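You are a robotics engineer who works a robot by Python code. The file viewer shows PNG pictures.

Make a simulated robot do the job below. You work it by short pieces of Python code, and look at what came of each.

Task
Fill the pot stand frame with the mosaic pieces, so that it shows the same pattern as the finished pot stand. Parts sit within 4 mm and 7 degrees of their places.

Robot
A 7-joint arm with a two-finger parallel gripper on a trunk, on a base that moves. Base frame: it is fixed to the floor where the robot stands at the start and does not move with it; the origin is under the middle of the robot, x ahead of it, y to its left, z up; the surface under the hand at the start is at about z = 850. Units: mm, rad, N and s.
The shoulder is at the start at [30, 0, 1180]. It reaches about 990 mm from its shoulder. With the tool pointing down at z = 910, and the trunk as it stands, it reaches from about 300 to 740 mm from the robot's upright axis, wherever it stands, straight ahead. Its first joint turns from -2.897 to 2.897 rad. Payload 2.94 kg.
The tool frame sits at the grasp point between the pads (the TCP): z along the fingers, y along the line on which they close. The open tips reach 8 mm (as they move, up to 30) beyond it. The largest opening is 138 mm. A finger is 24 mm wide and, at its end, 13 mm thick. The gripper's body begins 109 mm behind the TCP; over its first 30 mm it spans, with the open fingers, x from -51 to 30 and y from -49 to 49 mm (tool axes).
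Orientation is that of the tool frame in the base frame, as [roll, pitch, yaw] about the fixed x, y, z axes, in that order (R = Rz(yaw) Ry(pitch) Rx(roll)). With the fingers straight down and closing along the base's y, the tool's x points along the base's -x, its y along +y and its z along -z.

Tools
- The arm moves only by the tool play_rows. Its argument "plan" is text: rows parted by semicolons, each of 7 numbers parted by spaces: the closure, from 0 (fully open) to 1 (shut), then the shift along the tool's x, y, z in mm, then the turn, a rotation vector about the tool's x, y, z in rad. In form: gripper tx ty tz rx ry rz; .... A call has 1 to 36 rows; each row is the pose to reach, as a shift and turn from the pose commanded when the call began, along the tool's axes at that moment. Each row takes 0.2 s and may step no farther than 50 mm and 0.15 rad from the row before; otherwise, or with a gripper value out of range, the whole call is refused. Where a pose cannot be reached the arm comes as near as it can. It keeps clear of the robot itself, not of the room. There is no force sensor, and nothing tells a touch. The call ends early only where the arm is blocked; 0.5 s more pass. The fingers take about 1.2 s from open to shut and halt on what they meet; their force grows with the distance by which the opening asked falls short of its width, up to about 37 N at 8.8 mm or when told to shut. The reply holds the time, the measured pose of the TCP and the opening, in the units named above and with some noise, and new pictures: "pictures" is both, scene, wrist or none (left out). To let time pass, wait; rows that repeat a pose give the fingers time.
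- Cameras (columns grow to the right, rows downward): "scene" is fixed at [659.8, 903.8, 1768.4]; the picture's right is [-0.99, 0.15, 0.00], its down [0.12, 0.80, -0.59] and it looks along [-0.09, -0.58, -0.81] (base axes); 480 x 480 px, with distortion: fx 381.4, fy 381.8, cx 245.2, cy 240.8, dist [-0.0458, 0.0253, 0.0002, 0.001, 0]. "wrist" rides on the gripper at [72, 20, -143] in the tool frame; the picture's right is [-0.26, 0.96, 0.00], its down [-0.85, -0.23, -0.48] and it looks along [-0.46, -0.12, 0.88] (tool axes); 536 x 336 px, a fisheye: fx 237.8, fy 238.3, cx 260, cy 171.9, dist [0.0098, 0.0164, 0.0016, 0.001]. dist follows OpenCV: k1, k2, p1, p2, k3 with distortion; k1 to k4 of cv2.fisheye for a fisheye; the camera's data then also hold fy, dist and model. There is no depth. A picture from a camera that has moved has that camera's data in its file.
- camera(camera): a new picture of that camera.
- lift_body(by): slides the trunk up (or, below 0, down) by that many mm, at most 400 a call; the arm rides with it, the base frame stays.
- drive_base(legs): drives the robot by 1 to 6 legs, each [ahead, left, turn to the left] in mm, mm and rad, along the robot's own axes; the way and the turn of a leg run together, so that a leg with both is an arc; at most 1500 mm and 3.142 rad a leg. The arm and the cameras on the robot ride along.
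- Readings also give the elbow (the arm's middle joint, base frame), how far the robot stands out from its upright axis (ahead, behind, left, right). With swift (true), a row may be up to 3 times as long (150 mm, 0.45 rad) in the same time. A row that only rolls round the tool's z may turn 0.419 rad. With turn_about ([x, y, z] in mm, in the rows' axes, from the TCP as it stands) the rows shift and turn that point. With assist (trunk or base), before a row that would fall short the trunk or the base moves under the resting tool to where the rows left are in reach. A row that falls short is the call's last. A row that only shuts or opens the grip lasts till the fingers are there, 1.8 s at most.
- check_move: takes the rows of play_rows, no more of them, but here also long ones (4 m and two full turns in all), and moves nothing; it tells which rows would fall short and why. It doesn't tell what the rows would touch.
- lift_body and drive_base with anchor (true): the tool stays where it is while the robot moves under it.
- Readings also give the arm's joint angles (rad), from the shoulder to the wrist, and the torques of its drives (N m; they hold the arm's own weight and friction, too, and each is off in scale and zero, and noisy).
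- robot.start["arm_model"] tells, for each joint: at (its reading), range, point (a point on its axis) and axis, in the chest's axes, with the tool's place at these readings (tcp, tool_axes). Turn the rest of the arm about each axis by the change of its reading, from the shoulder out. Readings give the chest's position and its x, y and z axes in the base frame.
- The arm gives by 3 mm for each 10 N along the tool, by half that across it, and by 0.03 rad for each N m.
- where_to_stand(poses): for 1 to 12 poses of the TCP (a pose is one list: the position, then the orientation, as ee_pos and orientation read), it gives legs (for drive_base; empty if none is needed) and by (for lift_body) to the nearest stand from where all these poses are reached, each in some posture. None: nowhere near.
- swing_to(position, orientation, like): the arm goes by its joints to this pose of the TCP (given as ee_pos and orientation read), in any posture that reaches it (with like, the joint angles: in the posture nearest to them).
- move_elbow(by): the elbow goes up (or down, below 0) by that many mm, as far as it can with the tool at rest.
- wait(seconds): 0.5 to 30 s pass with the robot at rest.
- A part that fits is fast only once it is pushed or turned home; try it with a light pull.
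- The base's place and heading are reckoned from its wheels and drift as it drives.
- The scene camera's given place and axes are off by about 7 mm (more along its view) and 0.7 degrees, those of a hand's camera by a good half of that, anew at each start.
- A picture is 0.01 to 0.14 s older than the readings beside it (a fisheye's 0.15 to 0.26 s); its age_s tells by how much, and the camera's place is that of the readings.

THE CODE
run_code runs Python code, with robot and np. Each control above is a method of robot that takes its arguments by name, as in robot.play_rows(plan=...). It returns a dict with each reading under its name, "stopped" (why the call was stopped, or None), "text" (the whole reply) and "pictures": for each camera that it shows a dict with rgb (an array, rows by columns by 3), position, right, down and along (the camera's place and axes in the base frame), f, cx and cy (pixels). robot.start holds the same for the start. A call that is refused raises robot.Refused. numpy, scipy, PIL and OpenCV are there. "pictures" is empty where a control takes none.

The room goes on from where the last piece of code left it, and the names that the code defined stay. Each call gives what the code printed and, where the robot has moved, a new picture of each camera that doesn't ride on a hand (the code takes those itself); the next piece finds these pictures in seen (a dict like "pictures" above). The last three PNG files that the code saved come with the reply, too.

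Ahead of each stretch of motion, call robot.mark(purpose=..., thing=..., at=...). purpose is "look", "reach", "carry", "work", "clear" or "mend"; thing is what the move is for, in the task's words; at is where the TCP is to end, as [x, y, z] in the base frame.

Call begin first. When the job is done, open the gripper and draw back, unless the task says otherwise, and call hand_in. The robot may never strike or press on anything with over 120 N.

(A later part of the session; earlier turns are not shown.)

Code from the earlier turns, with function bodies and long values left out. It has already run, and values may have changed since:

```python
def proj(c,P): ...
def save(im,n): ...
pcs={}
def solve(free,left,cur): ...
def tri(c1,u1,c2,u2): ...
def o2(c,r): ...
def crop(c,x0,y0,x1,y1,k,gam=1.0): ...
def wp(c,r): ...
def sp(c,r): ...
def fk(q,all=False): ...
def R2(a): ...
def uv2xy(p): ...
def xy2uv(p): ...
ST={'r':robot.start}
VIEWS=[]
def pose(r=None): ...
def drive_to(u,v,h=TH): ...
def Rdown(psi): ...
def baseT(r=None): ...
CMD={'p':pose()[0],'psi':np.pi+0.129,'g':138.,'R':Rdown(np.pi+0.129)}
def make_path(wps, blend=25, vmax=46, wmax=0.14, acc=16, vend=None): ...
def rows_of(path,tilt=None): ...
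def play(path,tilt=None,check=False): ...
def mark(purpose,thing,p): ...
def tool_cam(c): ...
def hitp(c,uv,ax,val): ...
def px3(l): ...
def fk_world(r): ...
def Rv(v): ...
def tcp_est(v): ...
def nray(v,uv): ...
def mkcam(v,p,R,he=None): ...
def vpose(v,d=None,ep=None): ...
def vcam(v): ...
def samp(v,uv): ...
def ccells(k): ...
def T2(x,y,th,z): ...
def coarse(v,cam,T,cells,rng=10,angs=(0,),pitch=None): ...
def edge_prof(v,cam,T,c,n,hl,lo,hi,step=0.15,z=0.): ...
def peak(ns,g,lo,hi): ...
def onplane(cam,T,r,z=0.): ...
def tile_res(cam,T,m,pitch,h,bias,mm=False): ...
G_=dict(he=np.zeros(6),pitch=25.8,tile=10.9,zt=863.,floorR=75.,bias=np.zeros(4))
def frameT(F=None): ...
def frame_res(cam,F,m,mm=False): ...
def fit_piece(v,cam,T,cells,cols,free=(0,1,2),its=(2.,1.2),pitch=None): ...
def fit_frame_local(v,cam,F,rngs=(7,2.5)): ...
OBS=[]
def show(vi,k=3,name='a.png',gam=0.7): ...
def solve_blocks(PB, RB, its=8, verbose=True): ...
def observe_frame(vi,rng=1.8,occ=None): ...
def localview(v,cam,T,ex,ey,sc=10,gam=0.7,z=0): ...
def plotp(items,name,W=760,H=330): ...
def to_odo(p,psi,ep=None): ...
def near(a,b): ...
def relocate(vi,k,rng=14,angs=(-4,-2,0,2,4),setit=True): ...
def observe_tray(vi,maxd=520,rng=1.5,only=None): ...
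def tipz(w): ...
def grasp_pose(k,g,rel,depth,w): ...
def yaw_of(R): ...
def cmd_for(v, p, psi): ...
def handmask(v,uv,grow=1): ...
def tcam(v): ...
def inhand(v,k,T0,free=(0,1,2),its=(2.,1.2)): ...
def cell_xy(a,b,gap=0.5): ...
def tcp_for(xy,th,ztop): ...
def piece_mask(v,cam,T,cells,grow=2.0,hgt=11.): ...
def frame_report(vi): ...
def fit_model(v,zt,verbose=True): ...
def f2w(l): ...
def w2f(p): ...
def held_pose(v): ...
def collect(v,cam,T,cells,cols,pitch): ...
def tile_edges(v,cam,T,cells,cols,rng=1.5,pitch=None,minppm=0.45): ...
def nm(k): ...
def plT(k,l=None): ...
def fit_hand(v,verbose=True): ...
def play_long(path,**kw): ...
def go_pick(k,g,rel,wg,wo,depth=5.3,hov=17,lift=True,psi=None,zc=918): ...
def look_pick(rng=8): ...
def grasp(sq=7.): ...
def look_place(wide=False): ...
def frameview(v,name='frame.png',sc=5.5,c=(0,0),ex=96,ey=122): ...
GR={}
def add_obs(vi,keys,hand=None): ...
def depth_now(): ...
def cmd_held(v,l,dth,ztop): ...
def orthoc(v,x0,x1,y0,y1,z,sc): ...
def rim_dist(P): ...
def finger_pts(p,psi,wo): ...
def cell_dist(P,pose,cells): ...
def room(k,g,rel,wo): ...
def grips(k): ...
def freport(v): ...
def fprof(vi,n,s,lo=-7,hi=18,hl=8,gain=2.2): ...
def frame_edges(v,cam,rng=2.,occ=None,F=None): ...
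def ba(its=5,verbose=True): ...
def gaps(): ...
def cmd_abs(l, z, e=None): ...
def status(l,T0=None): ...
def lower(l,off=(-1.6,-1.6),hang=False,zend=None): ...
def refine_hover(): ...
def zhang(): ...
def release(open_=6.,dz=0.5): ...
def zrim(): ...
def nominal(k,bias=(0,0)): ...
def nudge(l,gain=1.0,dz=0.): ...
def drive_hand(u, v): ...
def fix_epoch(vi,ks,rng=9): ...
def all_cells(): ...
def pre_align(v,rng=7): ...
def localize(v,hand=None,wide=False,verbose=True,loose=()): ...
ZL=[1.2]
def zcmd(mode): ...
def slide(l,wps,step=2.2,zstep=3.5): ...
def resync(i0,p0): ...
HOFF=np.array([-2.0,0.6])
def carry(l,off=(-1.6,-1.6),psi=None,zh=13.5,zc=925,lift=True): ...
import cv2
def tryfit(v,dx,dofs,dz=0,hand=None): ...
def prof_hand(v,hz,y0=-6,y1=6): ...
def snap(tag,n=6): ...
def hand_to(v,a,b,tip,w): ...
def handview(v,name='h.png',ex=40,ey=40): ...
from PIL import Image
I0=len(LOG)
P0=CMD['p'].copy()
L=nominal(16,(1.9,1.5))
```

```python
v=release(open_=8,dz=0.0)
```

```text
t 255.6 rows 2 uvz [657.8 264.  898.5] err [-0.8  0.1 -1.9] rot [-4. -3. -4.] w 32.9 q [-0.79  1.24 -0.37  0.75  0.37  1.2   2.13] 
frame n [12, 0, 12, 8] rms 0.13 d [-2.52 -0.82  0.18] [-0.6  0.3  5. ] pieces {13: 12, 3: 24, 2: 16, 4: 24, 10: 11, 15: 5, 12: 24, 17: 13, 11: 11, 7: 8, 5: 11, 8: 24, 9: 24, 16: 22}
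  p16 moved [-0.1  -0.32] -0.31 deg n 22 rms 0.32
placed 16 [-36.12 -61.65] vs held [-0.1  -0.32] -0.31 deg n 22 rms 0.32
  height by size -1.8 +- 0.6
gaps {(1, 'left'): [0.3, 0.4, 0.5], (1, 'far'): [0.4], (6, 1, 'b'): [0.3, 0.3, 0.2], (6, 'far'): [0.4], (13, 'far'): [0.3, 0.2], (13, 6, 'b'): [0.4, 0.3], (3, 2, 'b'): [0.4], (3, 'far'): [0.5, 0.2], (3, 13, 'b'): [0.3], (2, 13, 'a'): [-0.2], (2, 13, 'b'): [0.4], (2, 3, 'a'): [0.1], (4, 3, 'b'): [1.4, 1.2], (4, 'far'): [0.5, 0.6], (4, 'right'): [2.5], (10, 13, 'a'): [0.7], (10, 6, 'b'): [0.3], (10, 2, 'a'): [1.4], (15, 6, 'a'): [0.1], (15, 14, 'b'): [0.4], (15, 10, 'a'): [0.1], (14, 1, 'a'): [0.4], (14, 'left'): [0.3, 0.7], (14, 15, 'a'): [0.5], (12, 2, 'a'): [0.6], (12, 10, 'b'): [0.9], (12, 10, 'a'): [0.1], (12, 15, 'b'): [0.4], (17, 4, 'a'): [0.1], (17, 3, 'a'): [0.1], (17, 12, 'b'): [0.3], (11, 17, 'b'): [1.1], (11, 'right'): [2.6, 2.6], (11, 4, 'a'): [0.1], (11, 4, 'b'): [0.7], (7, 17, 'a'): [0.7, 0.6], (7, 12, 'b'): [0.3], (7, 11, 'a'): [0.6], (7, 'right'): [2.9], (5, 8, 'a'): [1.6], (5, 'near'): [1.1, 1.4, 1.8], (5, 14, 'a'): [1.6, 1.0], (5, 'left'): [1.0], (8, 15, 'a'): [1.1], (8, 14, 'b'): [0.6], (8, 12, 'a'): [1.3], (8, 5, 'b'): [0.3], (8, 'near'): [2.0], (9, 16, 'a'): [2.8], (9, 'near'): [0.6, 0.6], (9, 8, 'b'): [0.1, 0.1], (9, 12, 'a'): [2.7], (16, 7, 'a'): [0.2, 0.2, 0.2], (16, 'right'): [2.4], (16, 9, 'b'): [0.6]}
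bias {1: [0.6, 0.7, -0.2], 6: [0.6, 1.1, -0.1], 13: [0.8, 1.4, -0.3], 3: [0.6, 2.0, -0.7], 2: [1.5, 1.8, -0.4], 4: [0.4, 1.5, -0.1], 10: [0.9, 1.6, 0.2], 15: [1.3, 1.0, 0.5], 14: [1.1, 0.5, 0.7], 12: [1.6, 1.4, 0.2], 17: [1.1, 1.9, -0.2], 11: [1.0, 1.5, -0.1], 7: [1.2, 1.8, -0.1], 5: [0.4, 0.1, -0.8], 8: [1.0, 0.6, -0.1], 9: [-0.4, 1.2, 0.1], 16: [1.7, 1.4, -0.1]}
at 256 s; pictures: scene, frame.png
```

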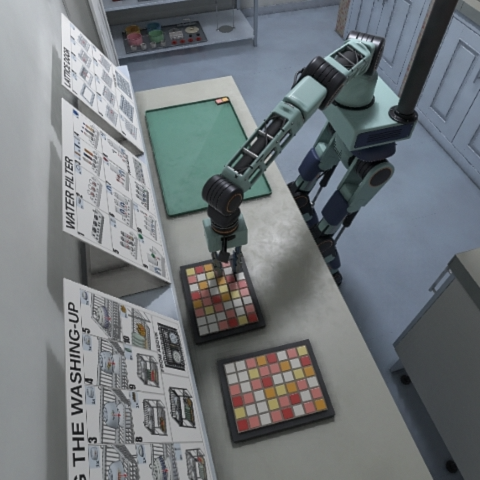

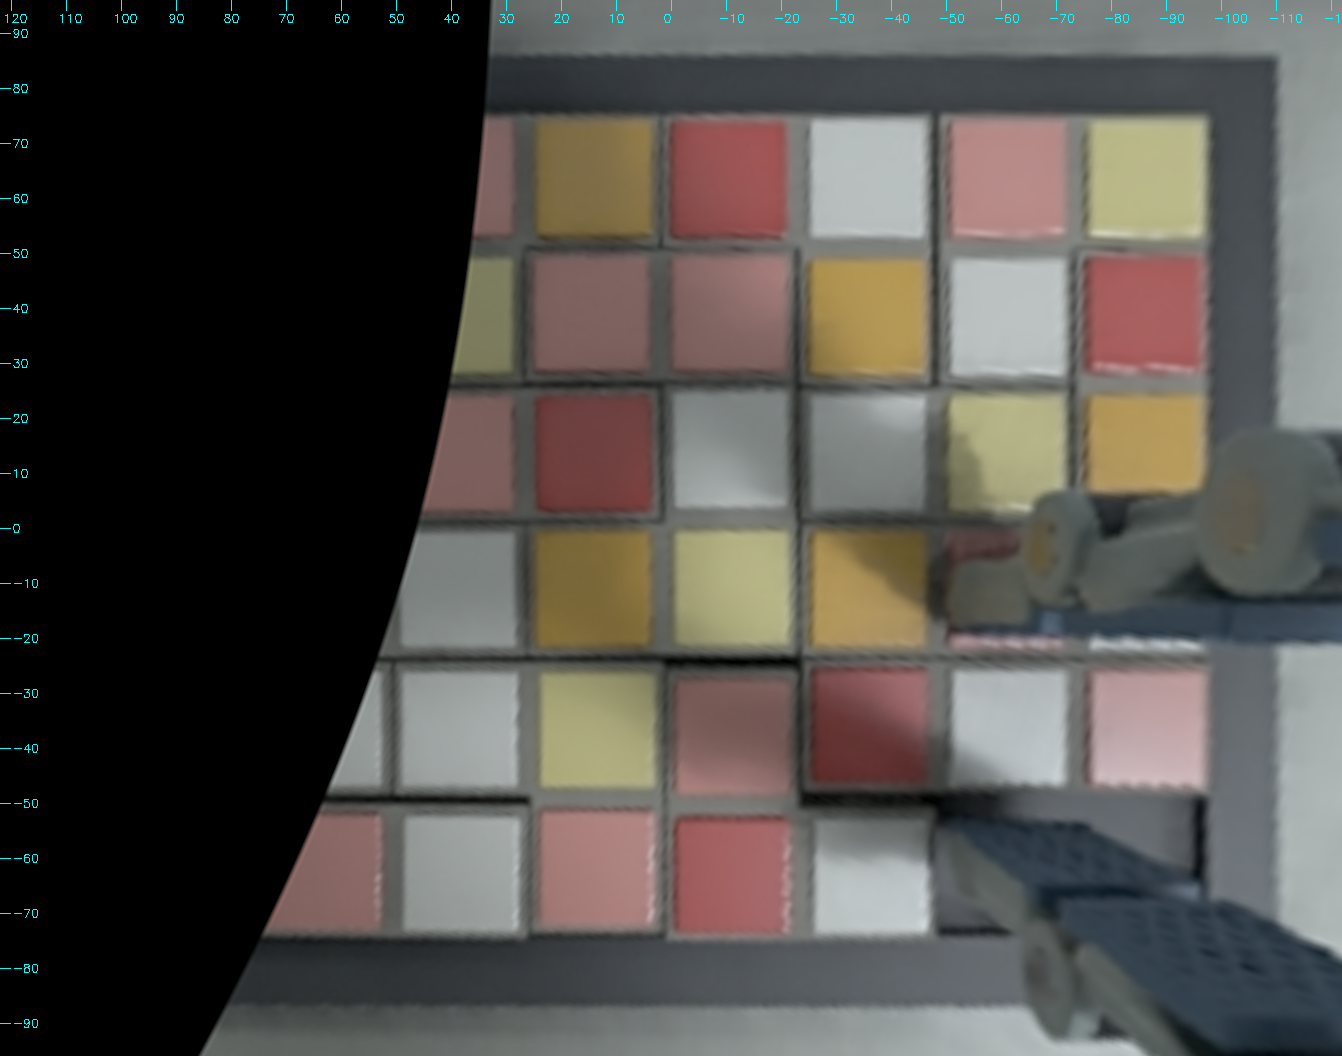

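```python
HOFF[:]=[-2.8,-1.0]
print(np.degrees(grasp_pose(18,(0,0),0,3.6,24.6)[1]))
go_pick(18,(0,0),0,24.6,34,depth=3.6,hov=15,zc=922)
save(GR['v']['rgb'],'w.png')
```

```text
195.0784104388342
t 260.9 rows 22 uvz [ 464.9 -518.2  903.8] err [-2.2 -1.2  0.7] rot [-2. -3. -2.] w 33.7 q [ 0.83  0.71  0.04  1.77 -0.04  0.66 -0.91] 
piece 18 score 63 n 14 rms 0.16 shift [-0.5  1.2  0.1]
at 261 s; pictures: scene, pick.png, w.png
```

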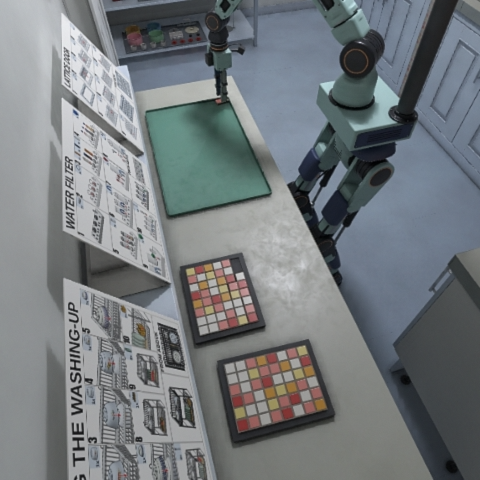

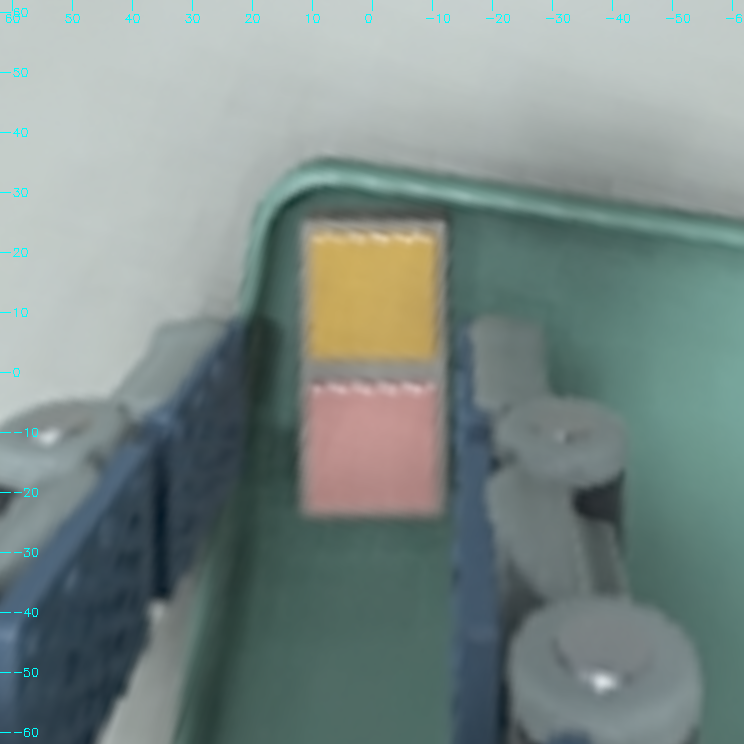

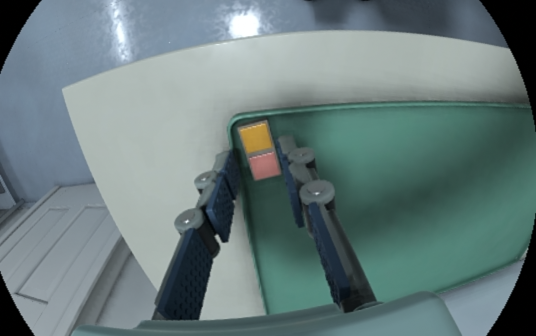

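```python
refine_hover()
vA=GR['v']; viB=[i for i,w in enumerate(VIEWS) if w['tag'] in('drv3','drv3b','hover16')][-1]; vB=VIEWS[viB]; print(vB['tag'])
TA=T2(*pcs[18]['pose'],G_['zt'])
fB=fit_piece(vB,vcam(vB),TA,ccells(18),pcs[18]['col']); print(fB and (fB['n'],fB['rms'],(fB['T'][0]-TA[0]).round(2)))
TB=fB['T'] if fB else TA
for w,T in((vA,TA),(vB,TB)): print('cam in piece frame',(T[1].T@(vcam(w)['position']-T[0])).round(1))
ims=[localview(w,vcam(w),(T[0]+T[1]@[15,-10,0],T[1]),30,45,sc=9,gam=0.9) for w,T in((vA,TA),(vB,TB))]
save(np.hstack(ims),'h.png')
def prof(w,T,y,xs):
    Y,X=np.meshgrid(np.arange(-3,3.1,1.),xs); X=X+Y*0.125; Y=Y+y
    uv=proj(vcam(w),np.stack([X,Y,0*X],-1)@T[1].T+T[0]).astype(np.float32)
    return cv2.remap(w['f32'],uv[...,0],uv[...,1],cv2.INTER_CUBIC).mean(1)
xs=np.arange(5,42,1.0)
for y in(-25,-50):
    for w,T in((vA,TA),(vB,TB)):
        P=prof(w,T,y,xs); print(y,w['tag'],' '.join('%d:%d/%d'%(x,p[0],p[1]) for x,p in zip(xs,P)))
```

```text
hover lag [-1.03 -0.91  0.66] zt 867.97 zf 872.41 [18]
hover16
(16, 0.13430900402614868, array([-0.67,  0.15,  0.  ]))
cam in piece frame [ 74.3 -21.2 175.4]
cam in piece frame [-227.1   70.4  199.6]
-25 hover18 5:71/85 6:71/85 7:68/83 8:63/81 9:56/79 10:51/78 11:49/78 12:48/77 13:51/80 14:53/82 15:54/84 16:55/85 17:55/85 18:55/85 19:55/85 20:54/84 21:52/80 22:49/76 23:46/71 24:42/66 25:36/60 26:35/60 27:64/95 28:89/125 29:71/106 30:57/84 31:70/87 32:99/109 33:105/113 34:109/117 35:116/125 36:123/133 37:128/138 38:131/141 39:133/143 40:137/147 41:140/149
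-25 hover16 5:88/128 6:87/126 7:87/124 8:88/124 9:83/116 10:73/103 11:53/80 12:34/59 13:22/44 14:22/43 15:23/43 16:26/46 17:27/48 18:28/50 19:28/51 20:29/53 21:29/54 22:33/59 23:40/67 24:57/86 25:85/112 26:115/140 27:140/161 28:156/174 29:161/176 30:161/173 31:162/174 32:163/174 33:163/174 34:164/175 35:165/176 36:166/177 37:166/177 38:166/177 39:167/178 40:167/178 41:167/178
-50 hover18 5:73/116 6:72/115 7:72/114 8:71/113 9:71/113 10:71/112 11:70/111 12:68/109 13:68/109 14:68/108 15:68/107 16:66/105 17:64/102 18:62/98 19:58/93 20:55/88 21:52/84 22:46/79 23:62/97 24:83/122 25:75/112 26:54/85 27:57/77 28:96/108 29:110/119 30:109/117 31:112/120 32:116/125 33:121/130 34:125/135 35:128/138 36:130/140 37:132/142 38:136/146 39:140/150 40:143/153 41:146/156
-50 hover16 5:80/117 6:70/103 7:55/86 8:38/64 9:26/50 10:21/43 11:24/46 12:25/47 13:26/47 14:27/49 15:28/51 16:28/52 17:29/53 18:31/57 19:37/64 20:57/84 21:82/109 22:111/135 23:133/154 24:148/166 25:154/169 26:158/171 27:159/171 28:161/171 29:161/171 30:161/172 31:162/172 32:163/173 33:164/175 34:165/176 35:166/177 36:166/177 37:166/177 38:167/177 39:166/177 40:166/177 41:166/177
at 261 s; pictures: h.png
```

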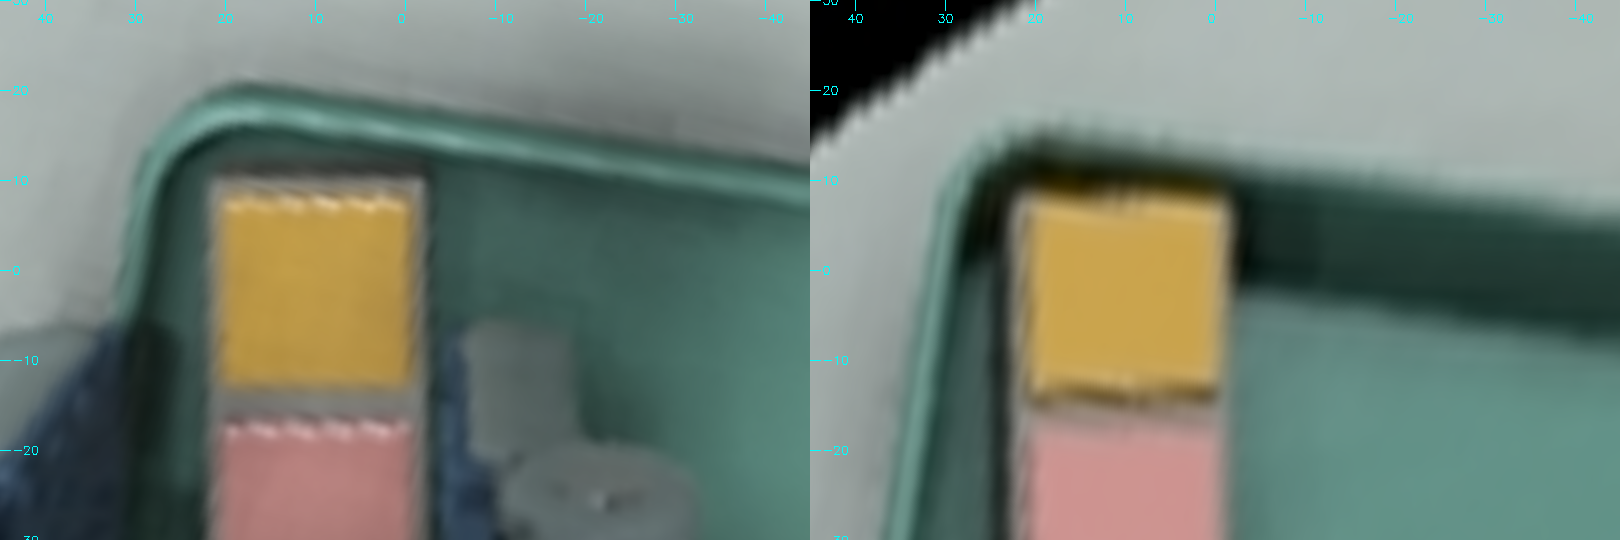

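```python
print([round(float(tipz(w)),2) for w in (0,6,12,24.6,34)])
v=GR['v']; X18=pcs[18]['pose'].copy()
def tray_cmd(v,x,y,tip,w):
    p=vpose(v)[0]; tgt=X18[:2]+R2(X18[2])@np.array([x,y],float)
    po=to_odo(np.r_[tgt,0],0)[0]-to_odo(np.r_[p[:2],0],0)[0]
    return np.r_[v['cmd']['p'][:2]+po[:2], v['cmd']['p'][2]+(G_['zt']+tip+tipz(w)+2.6-p[2])]
P1=tray_cmd(v,0,-1,7,6); P2=tray_cmd(v,0,-1,4,6); P3=tray_cmd(v,0,-1,3,6)
print(CMD['p'].round(1),P1.round(1),P3.round(1))
mark('reach',nm(18),P3)
play([np.r_[P,CMD['psi'],6.] for P in (P1,P2,P3)])
v=snap('top18',8); print(ST['r']['joint torques'],ST['r']['gripper_width'])
f=fit_piece(v,vcam(v),T2(*X18,G_['zt']),ccells(18),pcs[18]['col']); print(f and (f['n'],(f['T'][0][:2]-X18[:2]).round(2)))
p=vpose(v)[0]; print('tip',p[2]-tipz(6)-2.6-G_['zt'], R2(X18[2]).T@(p[:2]-X18[:2]))
save(localview(v,vcam(v),T2(*X18,G_['zt']),50,50,sc=8),'pick.png')
```

```text
[21.65, 22.15, 22.65, 23.65, 23.73]
[ 530.8 -451.9  903.1] [ 531.4 -448.9  899.1] [ 531.4 -448.9  895.1]
t 262.4 rows 3 uvz [ 466.  -515.   895.1] err [-2.2 -0.9  0. ] rot [-3. -3. -2.] w 5.1 q [ 0.82  0.73  0.04  1.78 -0.04  0.64 -0.9 ] 
[0.41, -17.99, 0.47, -5.72, 0.03, 0.32, -0.09] 5.1
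None
tip 2.509379831184333 [-0.04479085 -1.05911744]
at 263 s; pictures: scene, pick.png
```

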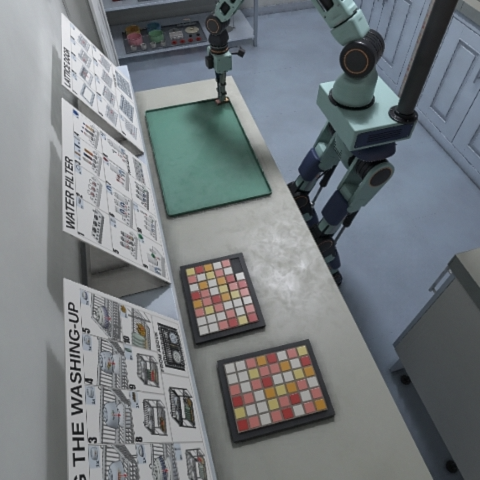

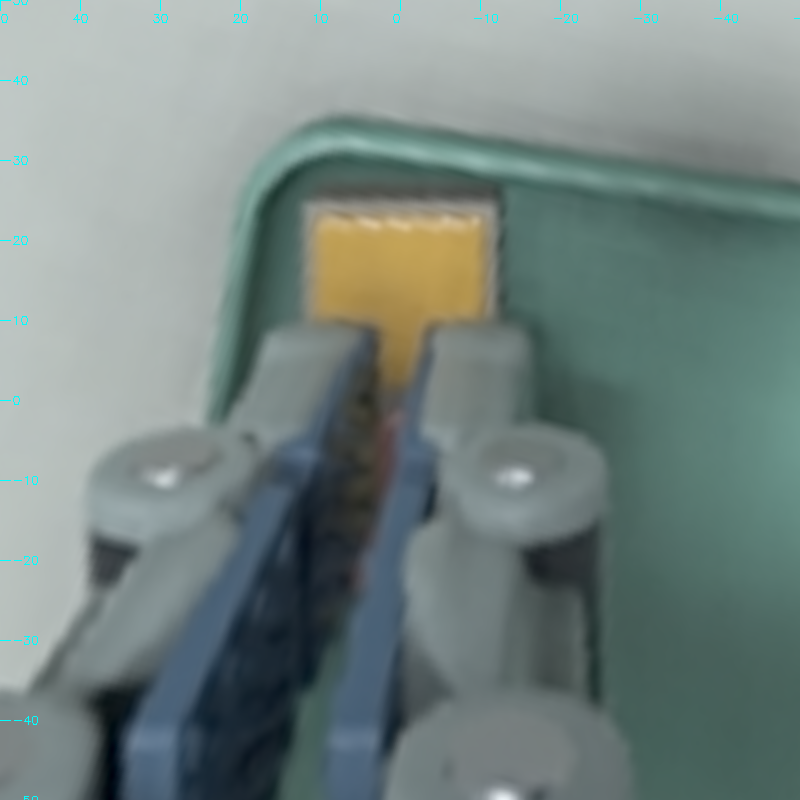

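```python
vT=v
W=[tray_cmd(vT,x,y,z,6) for x,y,z in ((0,-1,-0.4),(0,-1,-1.8),(-1.4,-4.8,-1.8),(-3.5,-10.5,-1.8),(-5.6,-16.2,-1.8),(-7,-20,-1.8))]
mark('work',nm(18)+', out of the tray corner',W[-1])
play([np.r_[P,CMD['psi'],6.] for P in W])
v=snap('drag18',8); print(ST['r']['joint torques'],ST['r']['gripper_width'])
p=vpose(v)[0]; print('tip',p[2]-tipz(6)-2.6-G_['zt'], R2(X18[2]).T@(p[:2]-X18[:2]))
save(localview(v,vcam(v),T2(*X18,G_['zt']),50,50,sc=8),'pick.png')
```

```text
t 264.4 rows 6 uvz [ 471.3 -495.6  892.7] err [-1.1 -1.   2. ] rot [-5. -0.  2.] w 2.0 q [ 0.78  0.71  0.03  1.82 -0.04  0.61 -0.86] 
[0.23, -16.06, 0.33, -4.89, 0.21, 0.29, -0.09] 1.7
tip -1.1059984824514686 [ -7.14523636 -20.10908872]
at 265 s; pictures: scene, pick.png
```

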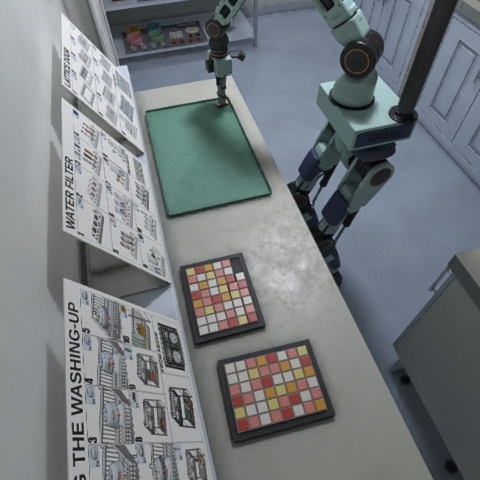

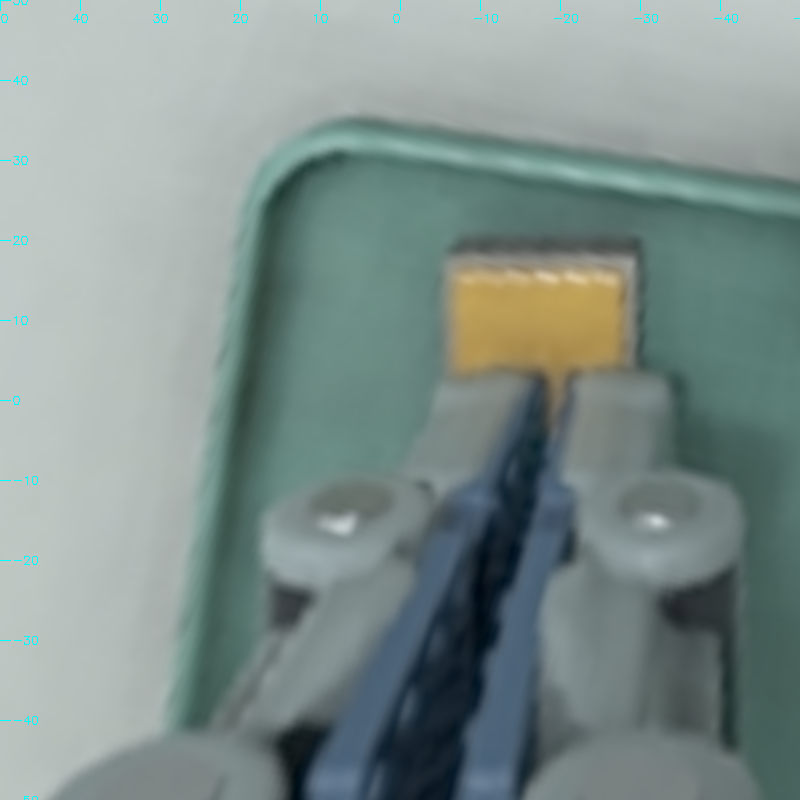

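```python
W=[np.r_[tray_cmd(vT,-7,-20,3.5,6),CMD['psi'],6.],np.r_[tray_cmd(vT,-6.7,-18.5,5.5,33),CMD['psi'],33.],np.r_[tray_cmd(vT,-6.5,-17.8,6.0,33),CMD['psi'],33.]]
mark('reach',nm(18),W[-1][:3]); play(W)
pcs[18]['pose']=np.r_[X18[:2]+R2(X18[2])@np.array([-6.5,-17.7]),X18[2]]; pcs[18]['since']=len(VIEWS)
OBS[:]=[o for o in OBS if not(o['kind']=='tray' and o['k']==18)]
GR.update(k=18,g=(0,0),rel=0,wg=24.6,wo=33,depth=3.6)
look_pick(5); print(ST['r']['gripper_width'])
```

```text
t 265.8 rows 3 uvz [ 469.6 -498.1  899.7] err [-2.6 -1.5 -0.4] rot [-3. -2.  0.] w 32.8 q [ 0.79  0.7   0.04  1.81 -0.04  0.63 -0.87] 
piece 18 score 60 n 15 rms 0.11 shift [ 0.9 -0.6 -0.1]
32.8
at 266 s; pictures: scene, pick.png
```

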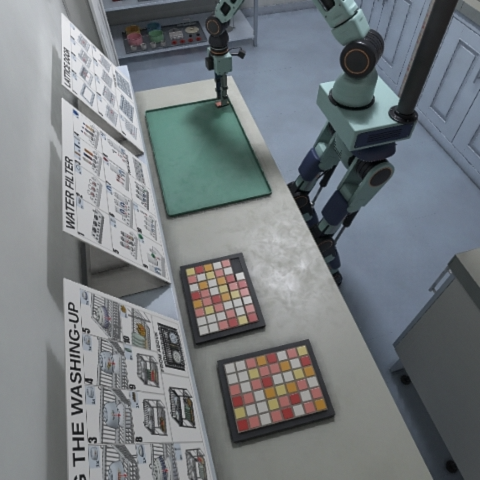

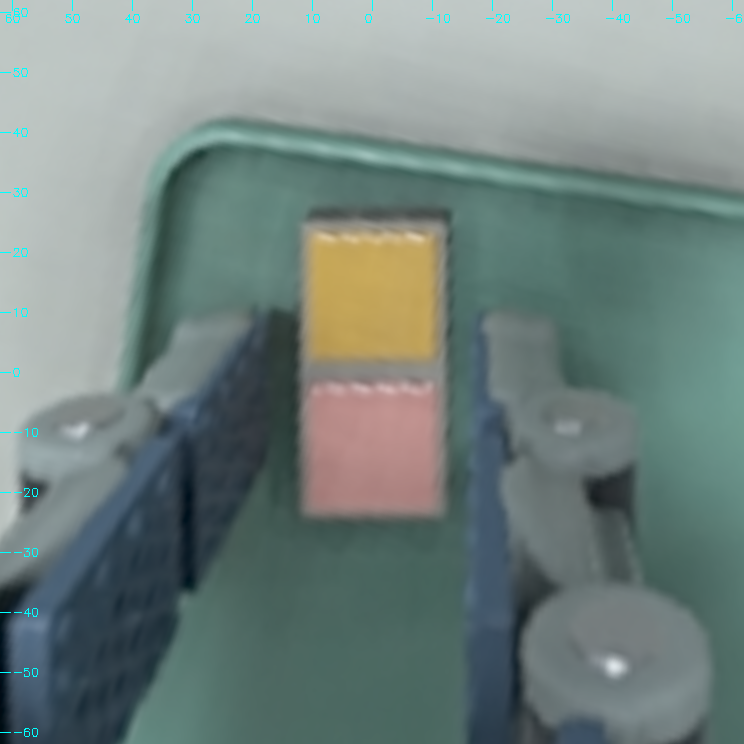

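```python
refine_hover(); grasp()
```

```text
hover lag [-1.37 -0.81  0.06] zt 868.00 zf 872.42 [18]
corr [  1.3  -0.7 -12.1] -0.2 deg
t 268.4 rows 5 uvz [ 471.3 -499.6  887.4] err [-1.9 -2.1 -0.6] rot [-4.  0.  3.] w 25.1 q [ 0.79  0.73  0.04  1.8  -0.04  0.61 -0.87] 
in hand [ -0.24   0.2  -19.46] dy -0.00 dz 0.02 dyaw -0.00 n 7 rms 0.12
depth 4.2 w 25.1
at 269 s; pictures: scene, grip.png
```

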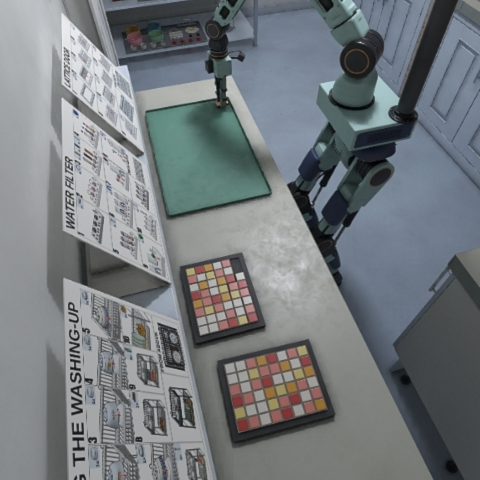

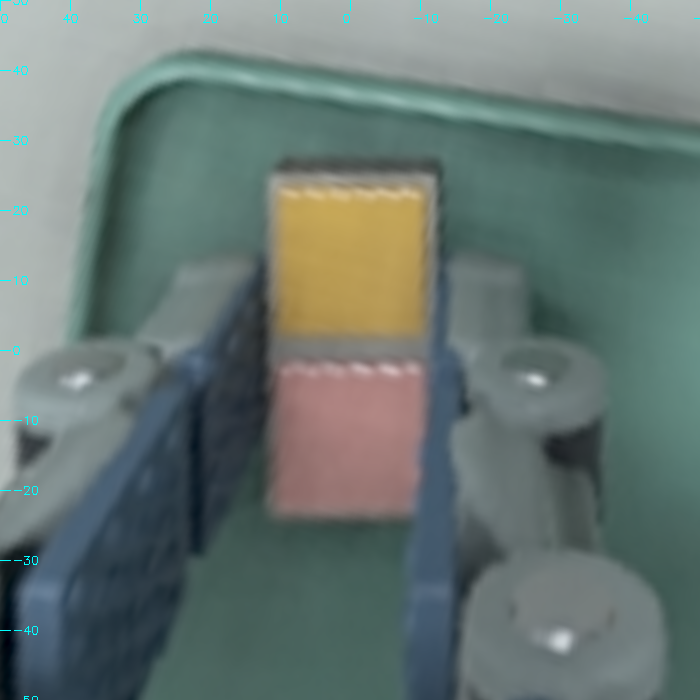

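```python
HOFF[:]=[-3.2,-1.2]
L=nominal(18,(1.1,1.0)); v=carry(L,off=(-1.2,-1.4),psi=np.radians(276),zh=15.0); handview(v,ex=35,ey=25)
```

```text
t 273.8 rows 21 uvz [631.  249.5 905.9] err [-0.2 -1.  -1. ] rot [-1.  0.  3.] w 25.1 q [-0.5   1.11  0.37  1.   -0.38  1.09 -0.7 ] 
in hand [ -0.11   0.2  -19.39] dy -0.00 dz 0.09 dyaw -0.11 n 7 rms 0.32
frame n [12, 0, 2, 15] rms 0.07 d [-3.47 -0.71 -0.09] [0.3 0.2 5.1] pieces {4: 24, 17: 8, 11: 16, 7: 7, 8: 19, 9: 11}
held at [-63.41 -76.88] z 14.1 yaw 0.29 w 25.1
bias now [-0.41 -1.28] lag [-3.44 -1.95 -0.99] tq [0.85, -23.33, 2.52, -7.64, 0.12, 0.33, -0.11]
at 274 s; pictures: scene, frame.png, h.png
```

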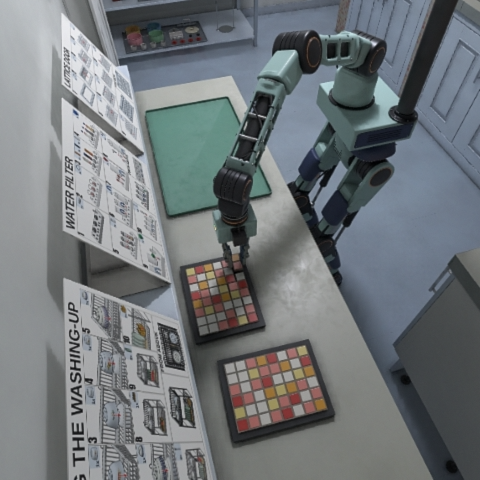

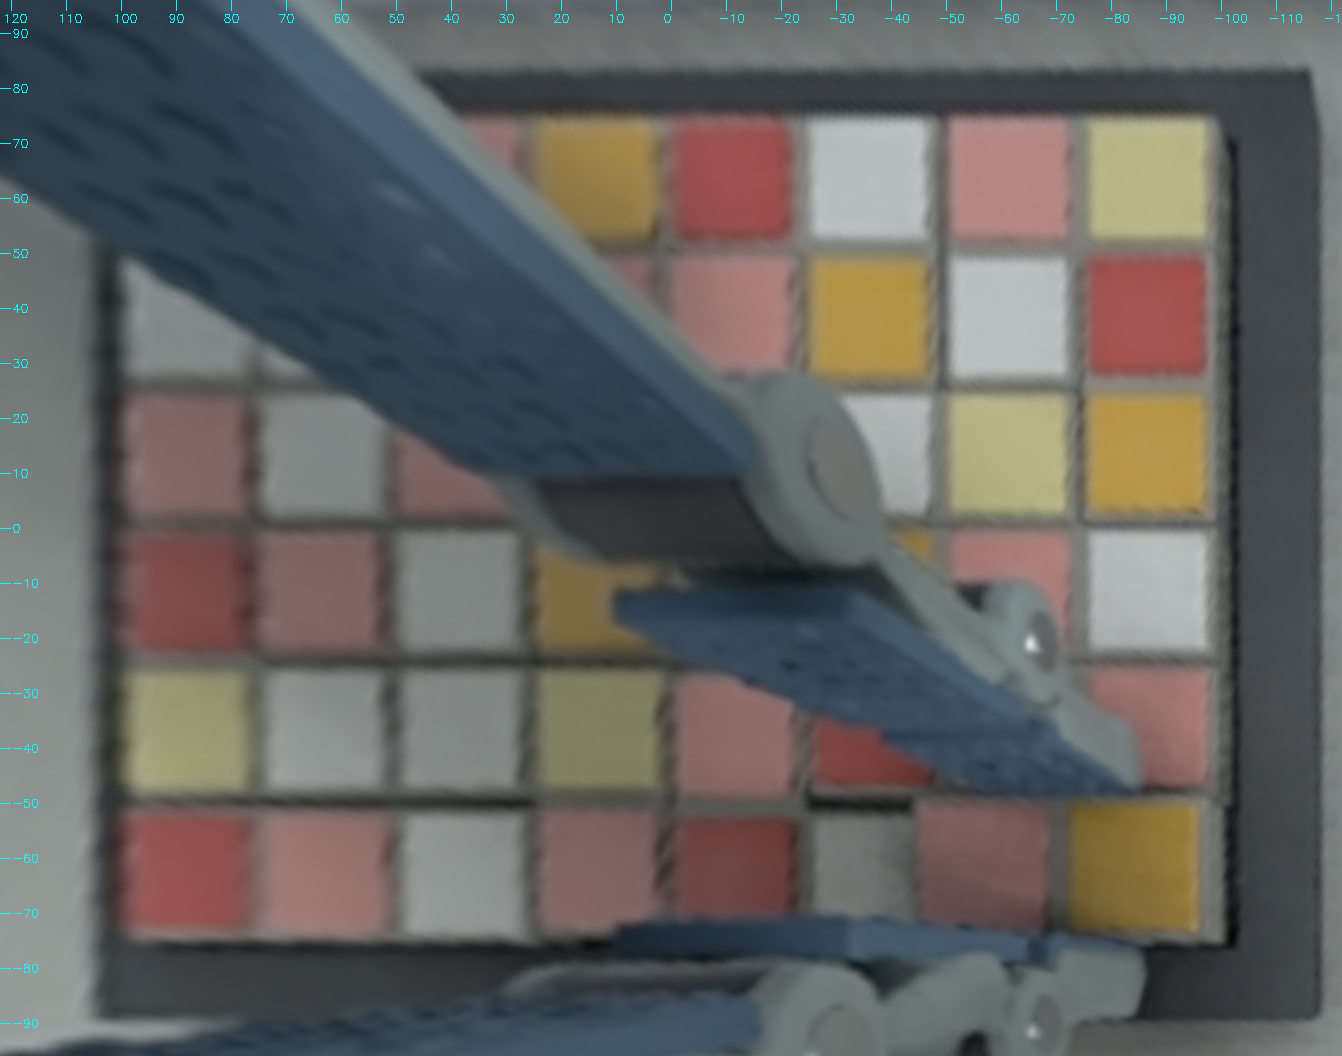

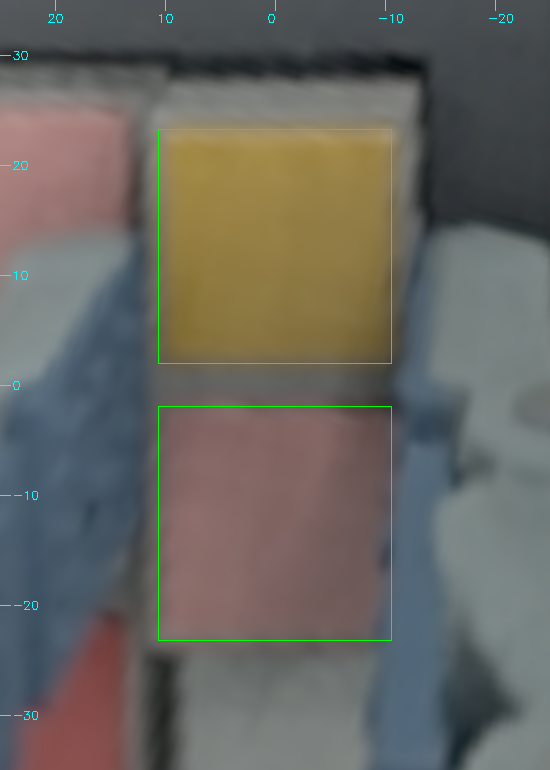

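```python
ZL[0]=-0.9
L=nominal(18,(1.4,1.1)); e=slide(L,[(-1.2,-1.9,'hang'),(0,0,'hang')]); frameview(GR['v'],c=(-50,-65),ex=42,ey=55,sc=9)
```

```text
t 275.4 rows 4 uvz [631.  252.7 899.1] err [-2.2 -0.3 -1.3] rot [-1. -2. -2.] w 25.1 q [-0.51  1.13  0.36  0.97 -0.38  1.09 -0.69] 
frame n [12, 0, 2, 17] rms 0.07 d [-2.4  -0.76 -0.01] [0.3 0.7 5.3] pieces {3: 17, 4: 24, 17: 8, 11: 16, 7: 7, 8: 20, 9: 11, 16: 5}
held err [ 0.09  0.75  0.11 -0.23] z 7.8 slip [0.   0.   0.01] lag [-3.44 -1.2  -0.8 ] w 25.1
tq [0.37, -23.49, 2.83, -7.54, 0.16, 0.24, -0.1]
at 276 s; pictures: scene, frame.png
```

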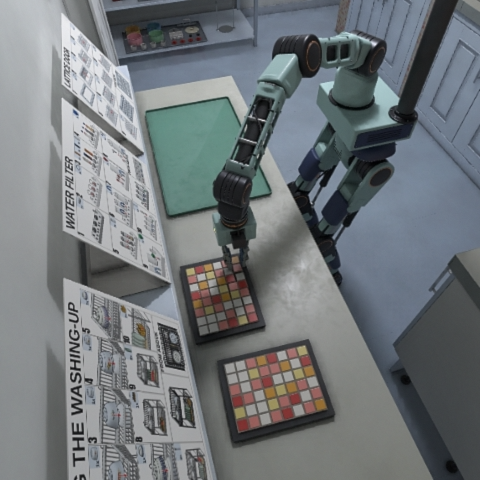

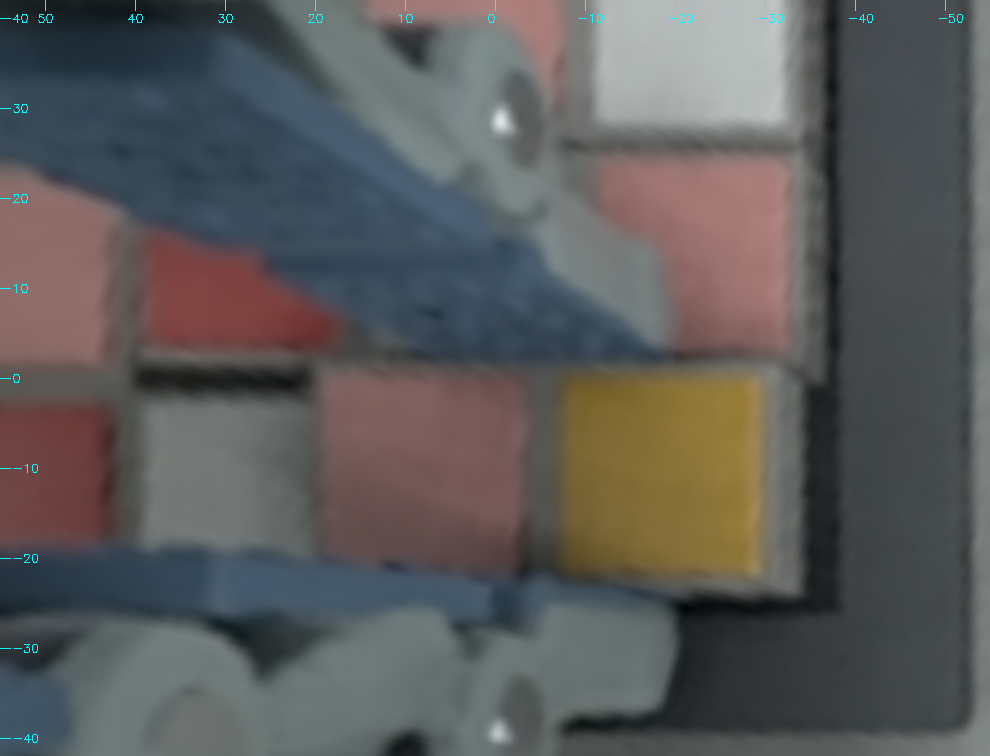

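```python
v=release(open_=8,dz=0.0)
```

```text
t 276.6 rows 2 uvz [632.3 252.4 899.3] err [-0.9 -0.4 -1.1] rot [-1. -2. -2.] w 32.9 q [-0.51  1.13  0.36  0.97 -0.38  1.1  -0.7 ] 
frame n [11, 0, 2, 15] rms 0.07 d [-1.83 -1.36 -0.25] [0.3 0.8 4.7] pieces {3: 15, 4: 24, 17: 5, 11: 16, 7: 5, 8: 22, 9: 15, 16: 7, 18: 14}
  p18 moved [ 0.3  -0.49] -0.17 deg n 14 rms 0.06
placed 18 [-61.21 -74.24] vs held [ 0.3  -0.49] -0.17 deg n 14 rms 0.06
  height by size -0.2 +- 0.8
gaps {(1, 'left'): [0.3, 0.4, 0.5], (1, 'far'): [0.4], (6, 1, 'b'): [0.3, 0.3, 0.2], (6, 'far'): [0.4], (13, 'far'): [0.3, 0.2], (13, 6, 'b'): [0.4, 0.3], (3, 2, 'b'): [0.3], (3, 'far'): [0.6, 0.2], (3, 13, 'b'): [0.2], (2, 13, 'a'): [-0.2], (2, 13, 'b'): [0.4], (2, 3, 'a'): [0.0], (4, 3, 'b'): [1.5, 1.2], (4, 'far'): [0.4, 0.4], (4, 'right'): [2.6], (10, 13, 'a'): [0.7], (10, 6, 'b'): [0.3], (10, 2, 'a'): [1.4], (15, 6, 'a'): [0.1], (15, 14, 'b'): [0.4], (15, 10, 'a'): [0.1], (14, 1, 'a'): [0.4], (14, 'left'): [0.3, 0.7], (14, 15, 'a'): [0.5], (12, 2, 'a'): [0.6], (12, 10, 'b'): [0.9], (12, 10, 'a'): [0.1], (12, 15, 'b'): [0.4], (17, 4, 'a'): [0.4], (17, 3, 'a'): [0.2], (17, 12, 'b'): [0.3], (11, 17, 'b'): [1.0], (11, 'right'): [2.7, 2.6], (11, 4, 'a'): [0.6], (11, 4, 'b'): [0.7], (7, 17, 'a'): [0.5, 0.4], (7, 12, 'b'): [0.7], (7, 11, 'a'): [0.3], (7, 'right'): [2.6], (5, 8, 'a'): [2.0], (5, 'near'): [1.1, 1.4, 1.8], (5, 14, 'a'): [1.6, 1.0], (5, 'left'): [1.0], (8, 15, 'a'): [0.8], (8, 14, 'b'): [0.6], (8, 12, 'a'): [1.1], (8, 5, 'b'): [0.1], (8, 'near'): [2.2], (9, 16, 'a'): [2.5], (9, 'near'): [0.7, 0.9], (9, 8, 'b'): [-0.0, -0.0], (9, 12, 'a'): [2.5], (16, 7, 'a'): [0.2, 0.3, 0.4], (16, 'right'): [2.3], (16, 9, 'b'): [0.9], (18, 16, 'a'): [0.5, 0.7], (18, 9, 'b'): [0.9], (18, 'near'): [2.8, 2.7], (18, 'right'):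 [2.4]}
bias {1: [0.6, 0.7, -0.2], 6: [0.6, 1.1, -0.1], 13: [0.8, 1.4, -0.3], 3: [0.5, 2.0, -0.7], 2: [1.5, 1.8, -0.4], 4: [0.6, 1.5, -0.0], 10: [0.9, 1.6, 0.2], 15: [1.3, 1.0, 0.5], 14: [1.1, 0.5, 0.7], 12: [1.6, 1.4, 0.2], 17: [1.0, 1.9, -0.2], 11: [0.8, 1.6, -0.2], 7: [1.2, 1.5, -0.1], 5: [0.4, 0.1, -0.8], 8: [1.2, 0.6, -0.4], 9: [-0.2, 1.4, -0.4], 16: [1.6, 1.2, 0.1], 18: [1.8, 1.4, -0.4]}
at 277 s; pictures: scene, frame.png
```

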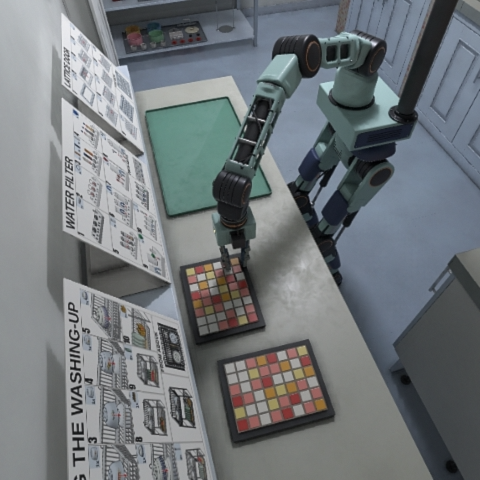

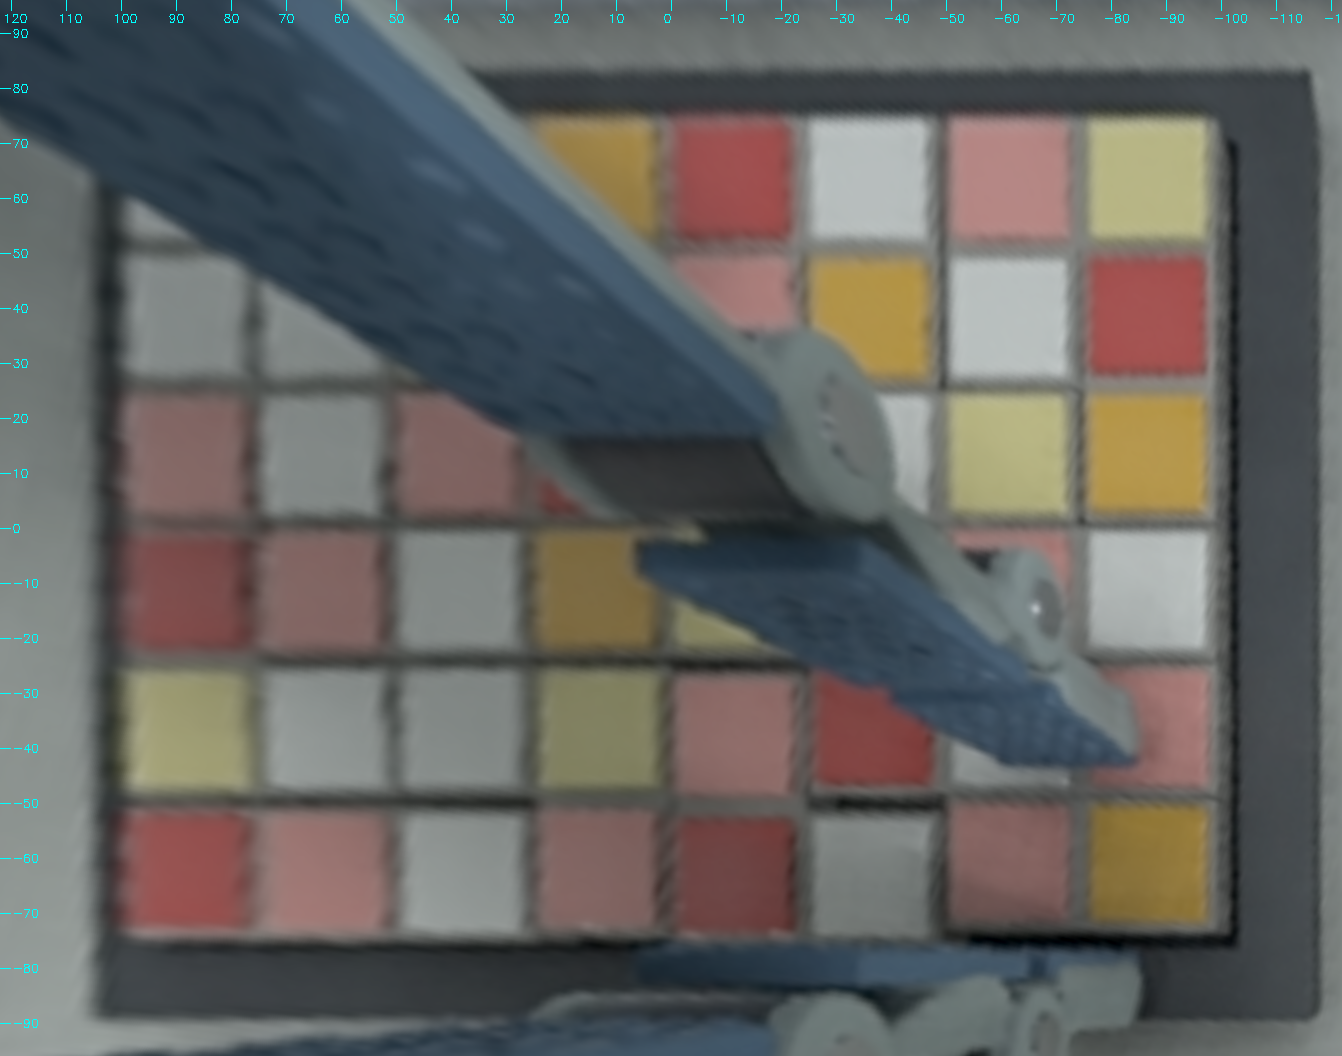

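```python
pe=np.r_[uv2xy(np.array([560.,225.])),1010.]
path=make_path([(np.r_[CMD['p'][:2],940.],CMD['psi'],40.),(pe,CMD['psi'],138.)],blend=[22],vend=12)
t=play(path,check=True); assert 'every row' in t, t
mark('clear','pot stand frame',pe); play(path)
v=snap('final',10); localize(v,wide=True); gaps(); frameview(v); save(v['rgb'],'w.png')
c=robot.camera(camera='scene')['pictures']['scene']
Image.fromarray(c['rgb'][230:470,150:370]).resize((1100,1200),Image.BICUBIC).save('sc.png')
```

```text
t 278.9 rows 7 uvz [ 558.1  223.6 1009.9] err [-1.7 -1.7 -0.1] rot [ 1. -2. -4.] w 137.9 q [-0.46  0.76  0.41  1.37 -0.32  1.07 -0.62] 
frame n [7, 2, 20, 15] rms 0.12 d [-2.38 -0.82 -0.02] [0.2 0.4 3.5] pieces {16: 23, 18: 16}
gaps {(1, 'left'): [0.3, 0.4, 0.5], (1, 'far'): [0.4], (6, 1, 'b'): [0.3, 0.3, 0.2], (6, 'far'): [0.4], (13, 'far'): [0.3, 0.2], (13, 6, 'b'): [0.4, 0.3], (3, 2, 'b'): [0.3], (3, 'far'): [0.6, 0.2], (3, 13, 'b'): [0.2], (2, 13, 'a'): [-0.2], (2, 13, 'b'): [0.4], (2, 3, 'a'): [0.0], (4, 3, 'b'): [1.5, 1.2], (4, 'far'): [0.4, 0.4], (4, 'right'): [2.6], (10, 13, 'a'): [0.7], (10, 6, 'b'): [0.3], (10, 2, 'a'): [1.4], (15, 6, 'a'): [0.1], (15, 14, 'b'): [0.4], (15, 10, 'a'): [0.1], (14, 1, 'a'): [0.4], (14, 'left'): [0.3, 0.7], (14, 15, 'a'): [0.5], (12, 2, 'a'): [0.6], (12, 10, 'b'): [0.9], (12, 10, 'a'): [0.1], (12, 15, 'b'): [0.4], (17, 4, 'a'): [0.4], (17, 3, 'a'): [0.2], (17, 12, 'b'): [0.3], (11, 17, 'b'): [1.0], (11, 'right'): [2.7, 2.6], (11, 4, 'a'): [0.6], (11, 4, 'b'): [0.7], (7, 17, 'a'): [0.5, 0.4], (7, 12, 'b'): [0.7], (7, 11, 'a'): [0.3], (7, 'right'): [2.6], (5, 8, 'a'): [2.0], (5, 'near'): [1.1, 1.4, 1.8], (5, 14, 'a'): [1.6, 1.0], (5, 'left'): [1.0], (8, 15, 'a'): [0.8], (8, 14, 'b'): [0.6], (8, 12, 'a'): [1.1], (8, 5, 'b'): [0.1], (8, 'near'):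 [2.2], (9, 16, 'a'): [2.4], (9, 'near'): [0.7, 0.9], (9, 8, 'b'): [-0.0, -0.0], (9, 12, 'a'): [2.5], (16, 7, 'a'): [0.4, 0.5, 0.6], (16, 'right'): [2.3], (16, 9, 'b'): [0.9], (18, 16, 'a'): [0.3, 0.5], (18, 9, 'b'): [0.8], (18, 'near'): [2.9, 2.7], (18, 'right'): [2.5]}
bias {1: [0.6, 0.7, -0.2], 6: [0.6, 1.1, -0.1], 13: [0.8, 1.4, -0.3], 3: [0.5, 2.0, -0.7], 2: [1.5, 1.8, -0.4], 4: [0.6, 1.5, -0.0], 10: [0.9, 1.6, 0.2], 15: [1.3, 1.0, 0.5], 14: [1.1, 0.5, 0.7], 12: [1.6, 1.4, 0.2], 17: [1.0, 1.9, -0.2], 11: [0.8, 1.6, -0.2], 7: [1.2, 1.5, -0.1], 5: [0.4, 0.1, -0.8], 8: [1.2, 0.6, -0.4], 9: [-0.2, 1.4, -0.4], 16: [1.5, 1.2, 0.1], 18: [1.8, 1.4, -0.4]}
at 279 s; pictures: scene, frame.png, w.png, sc.png
```

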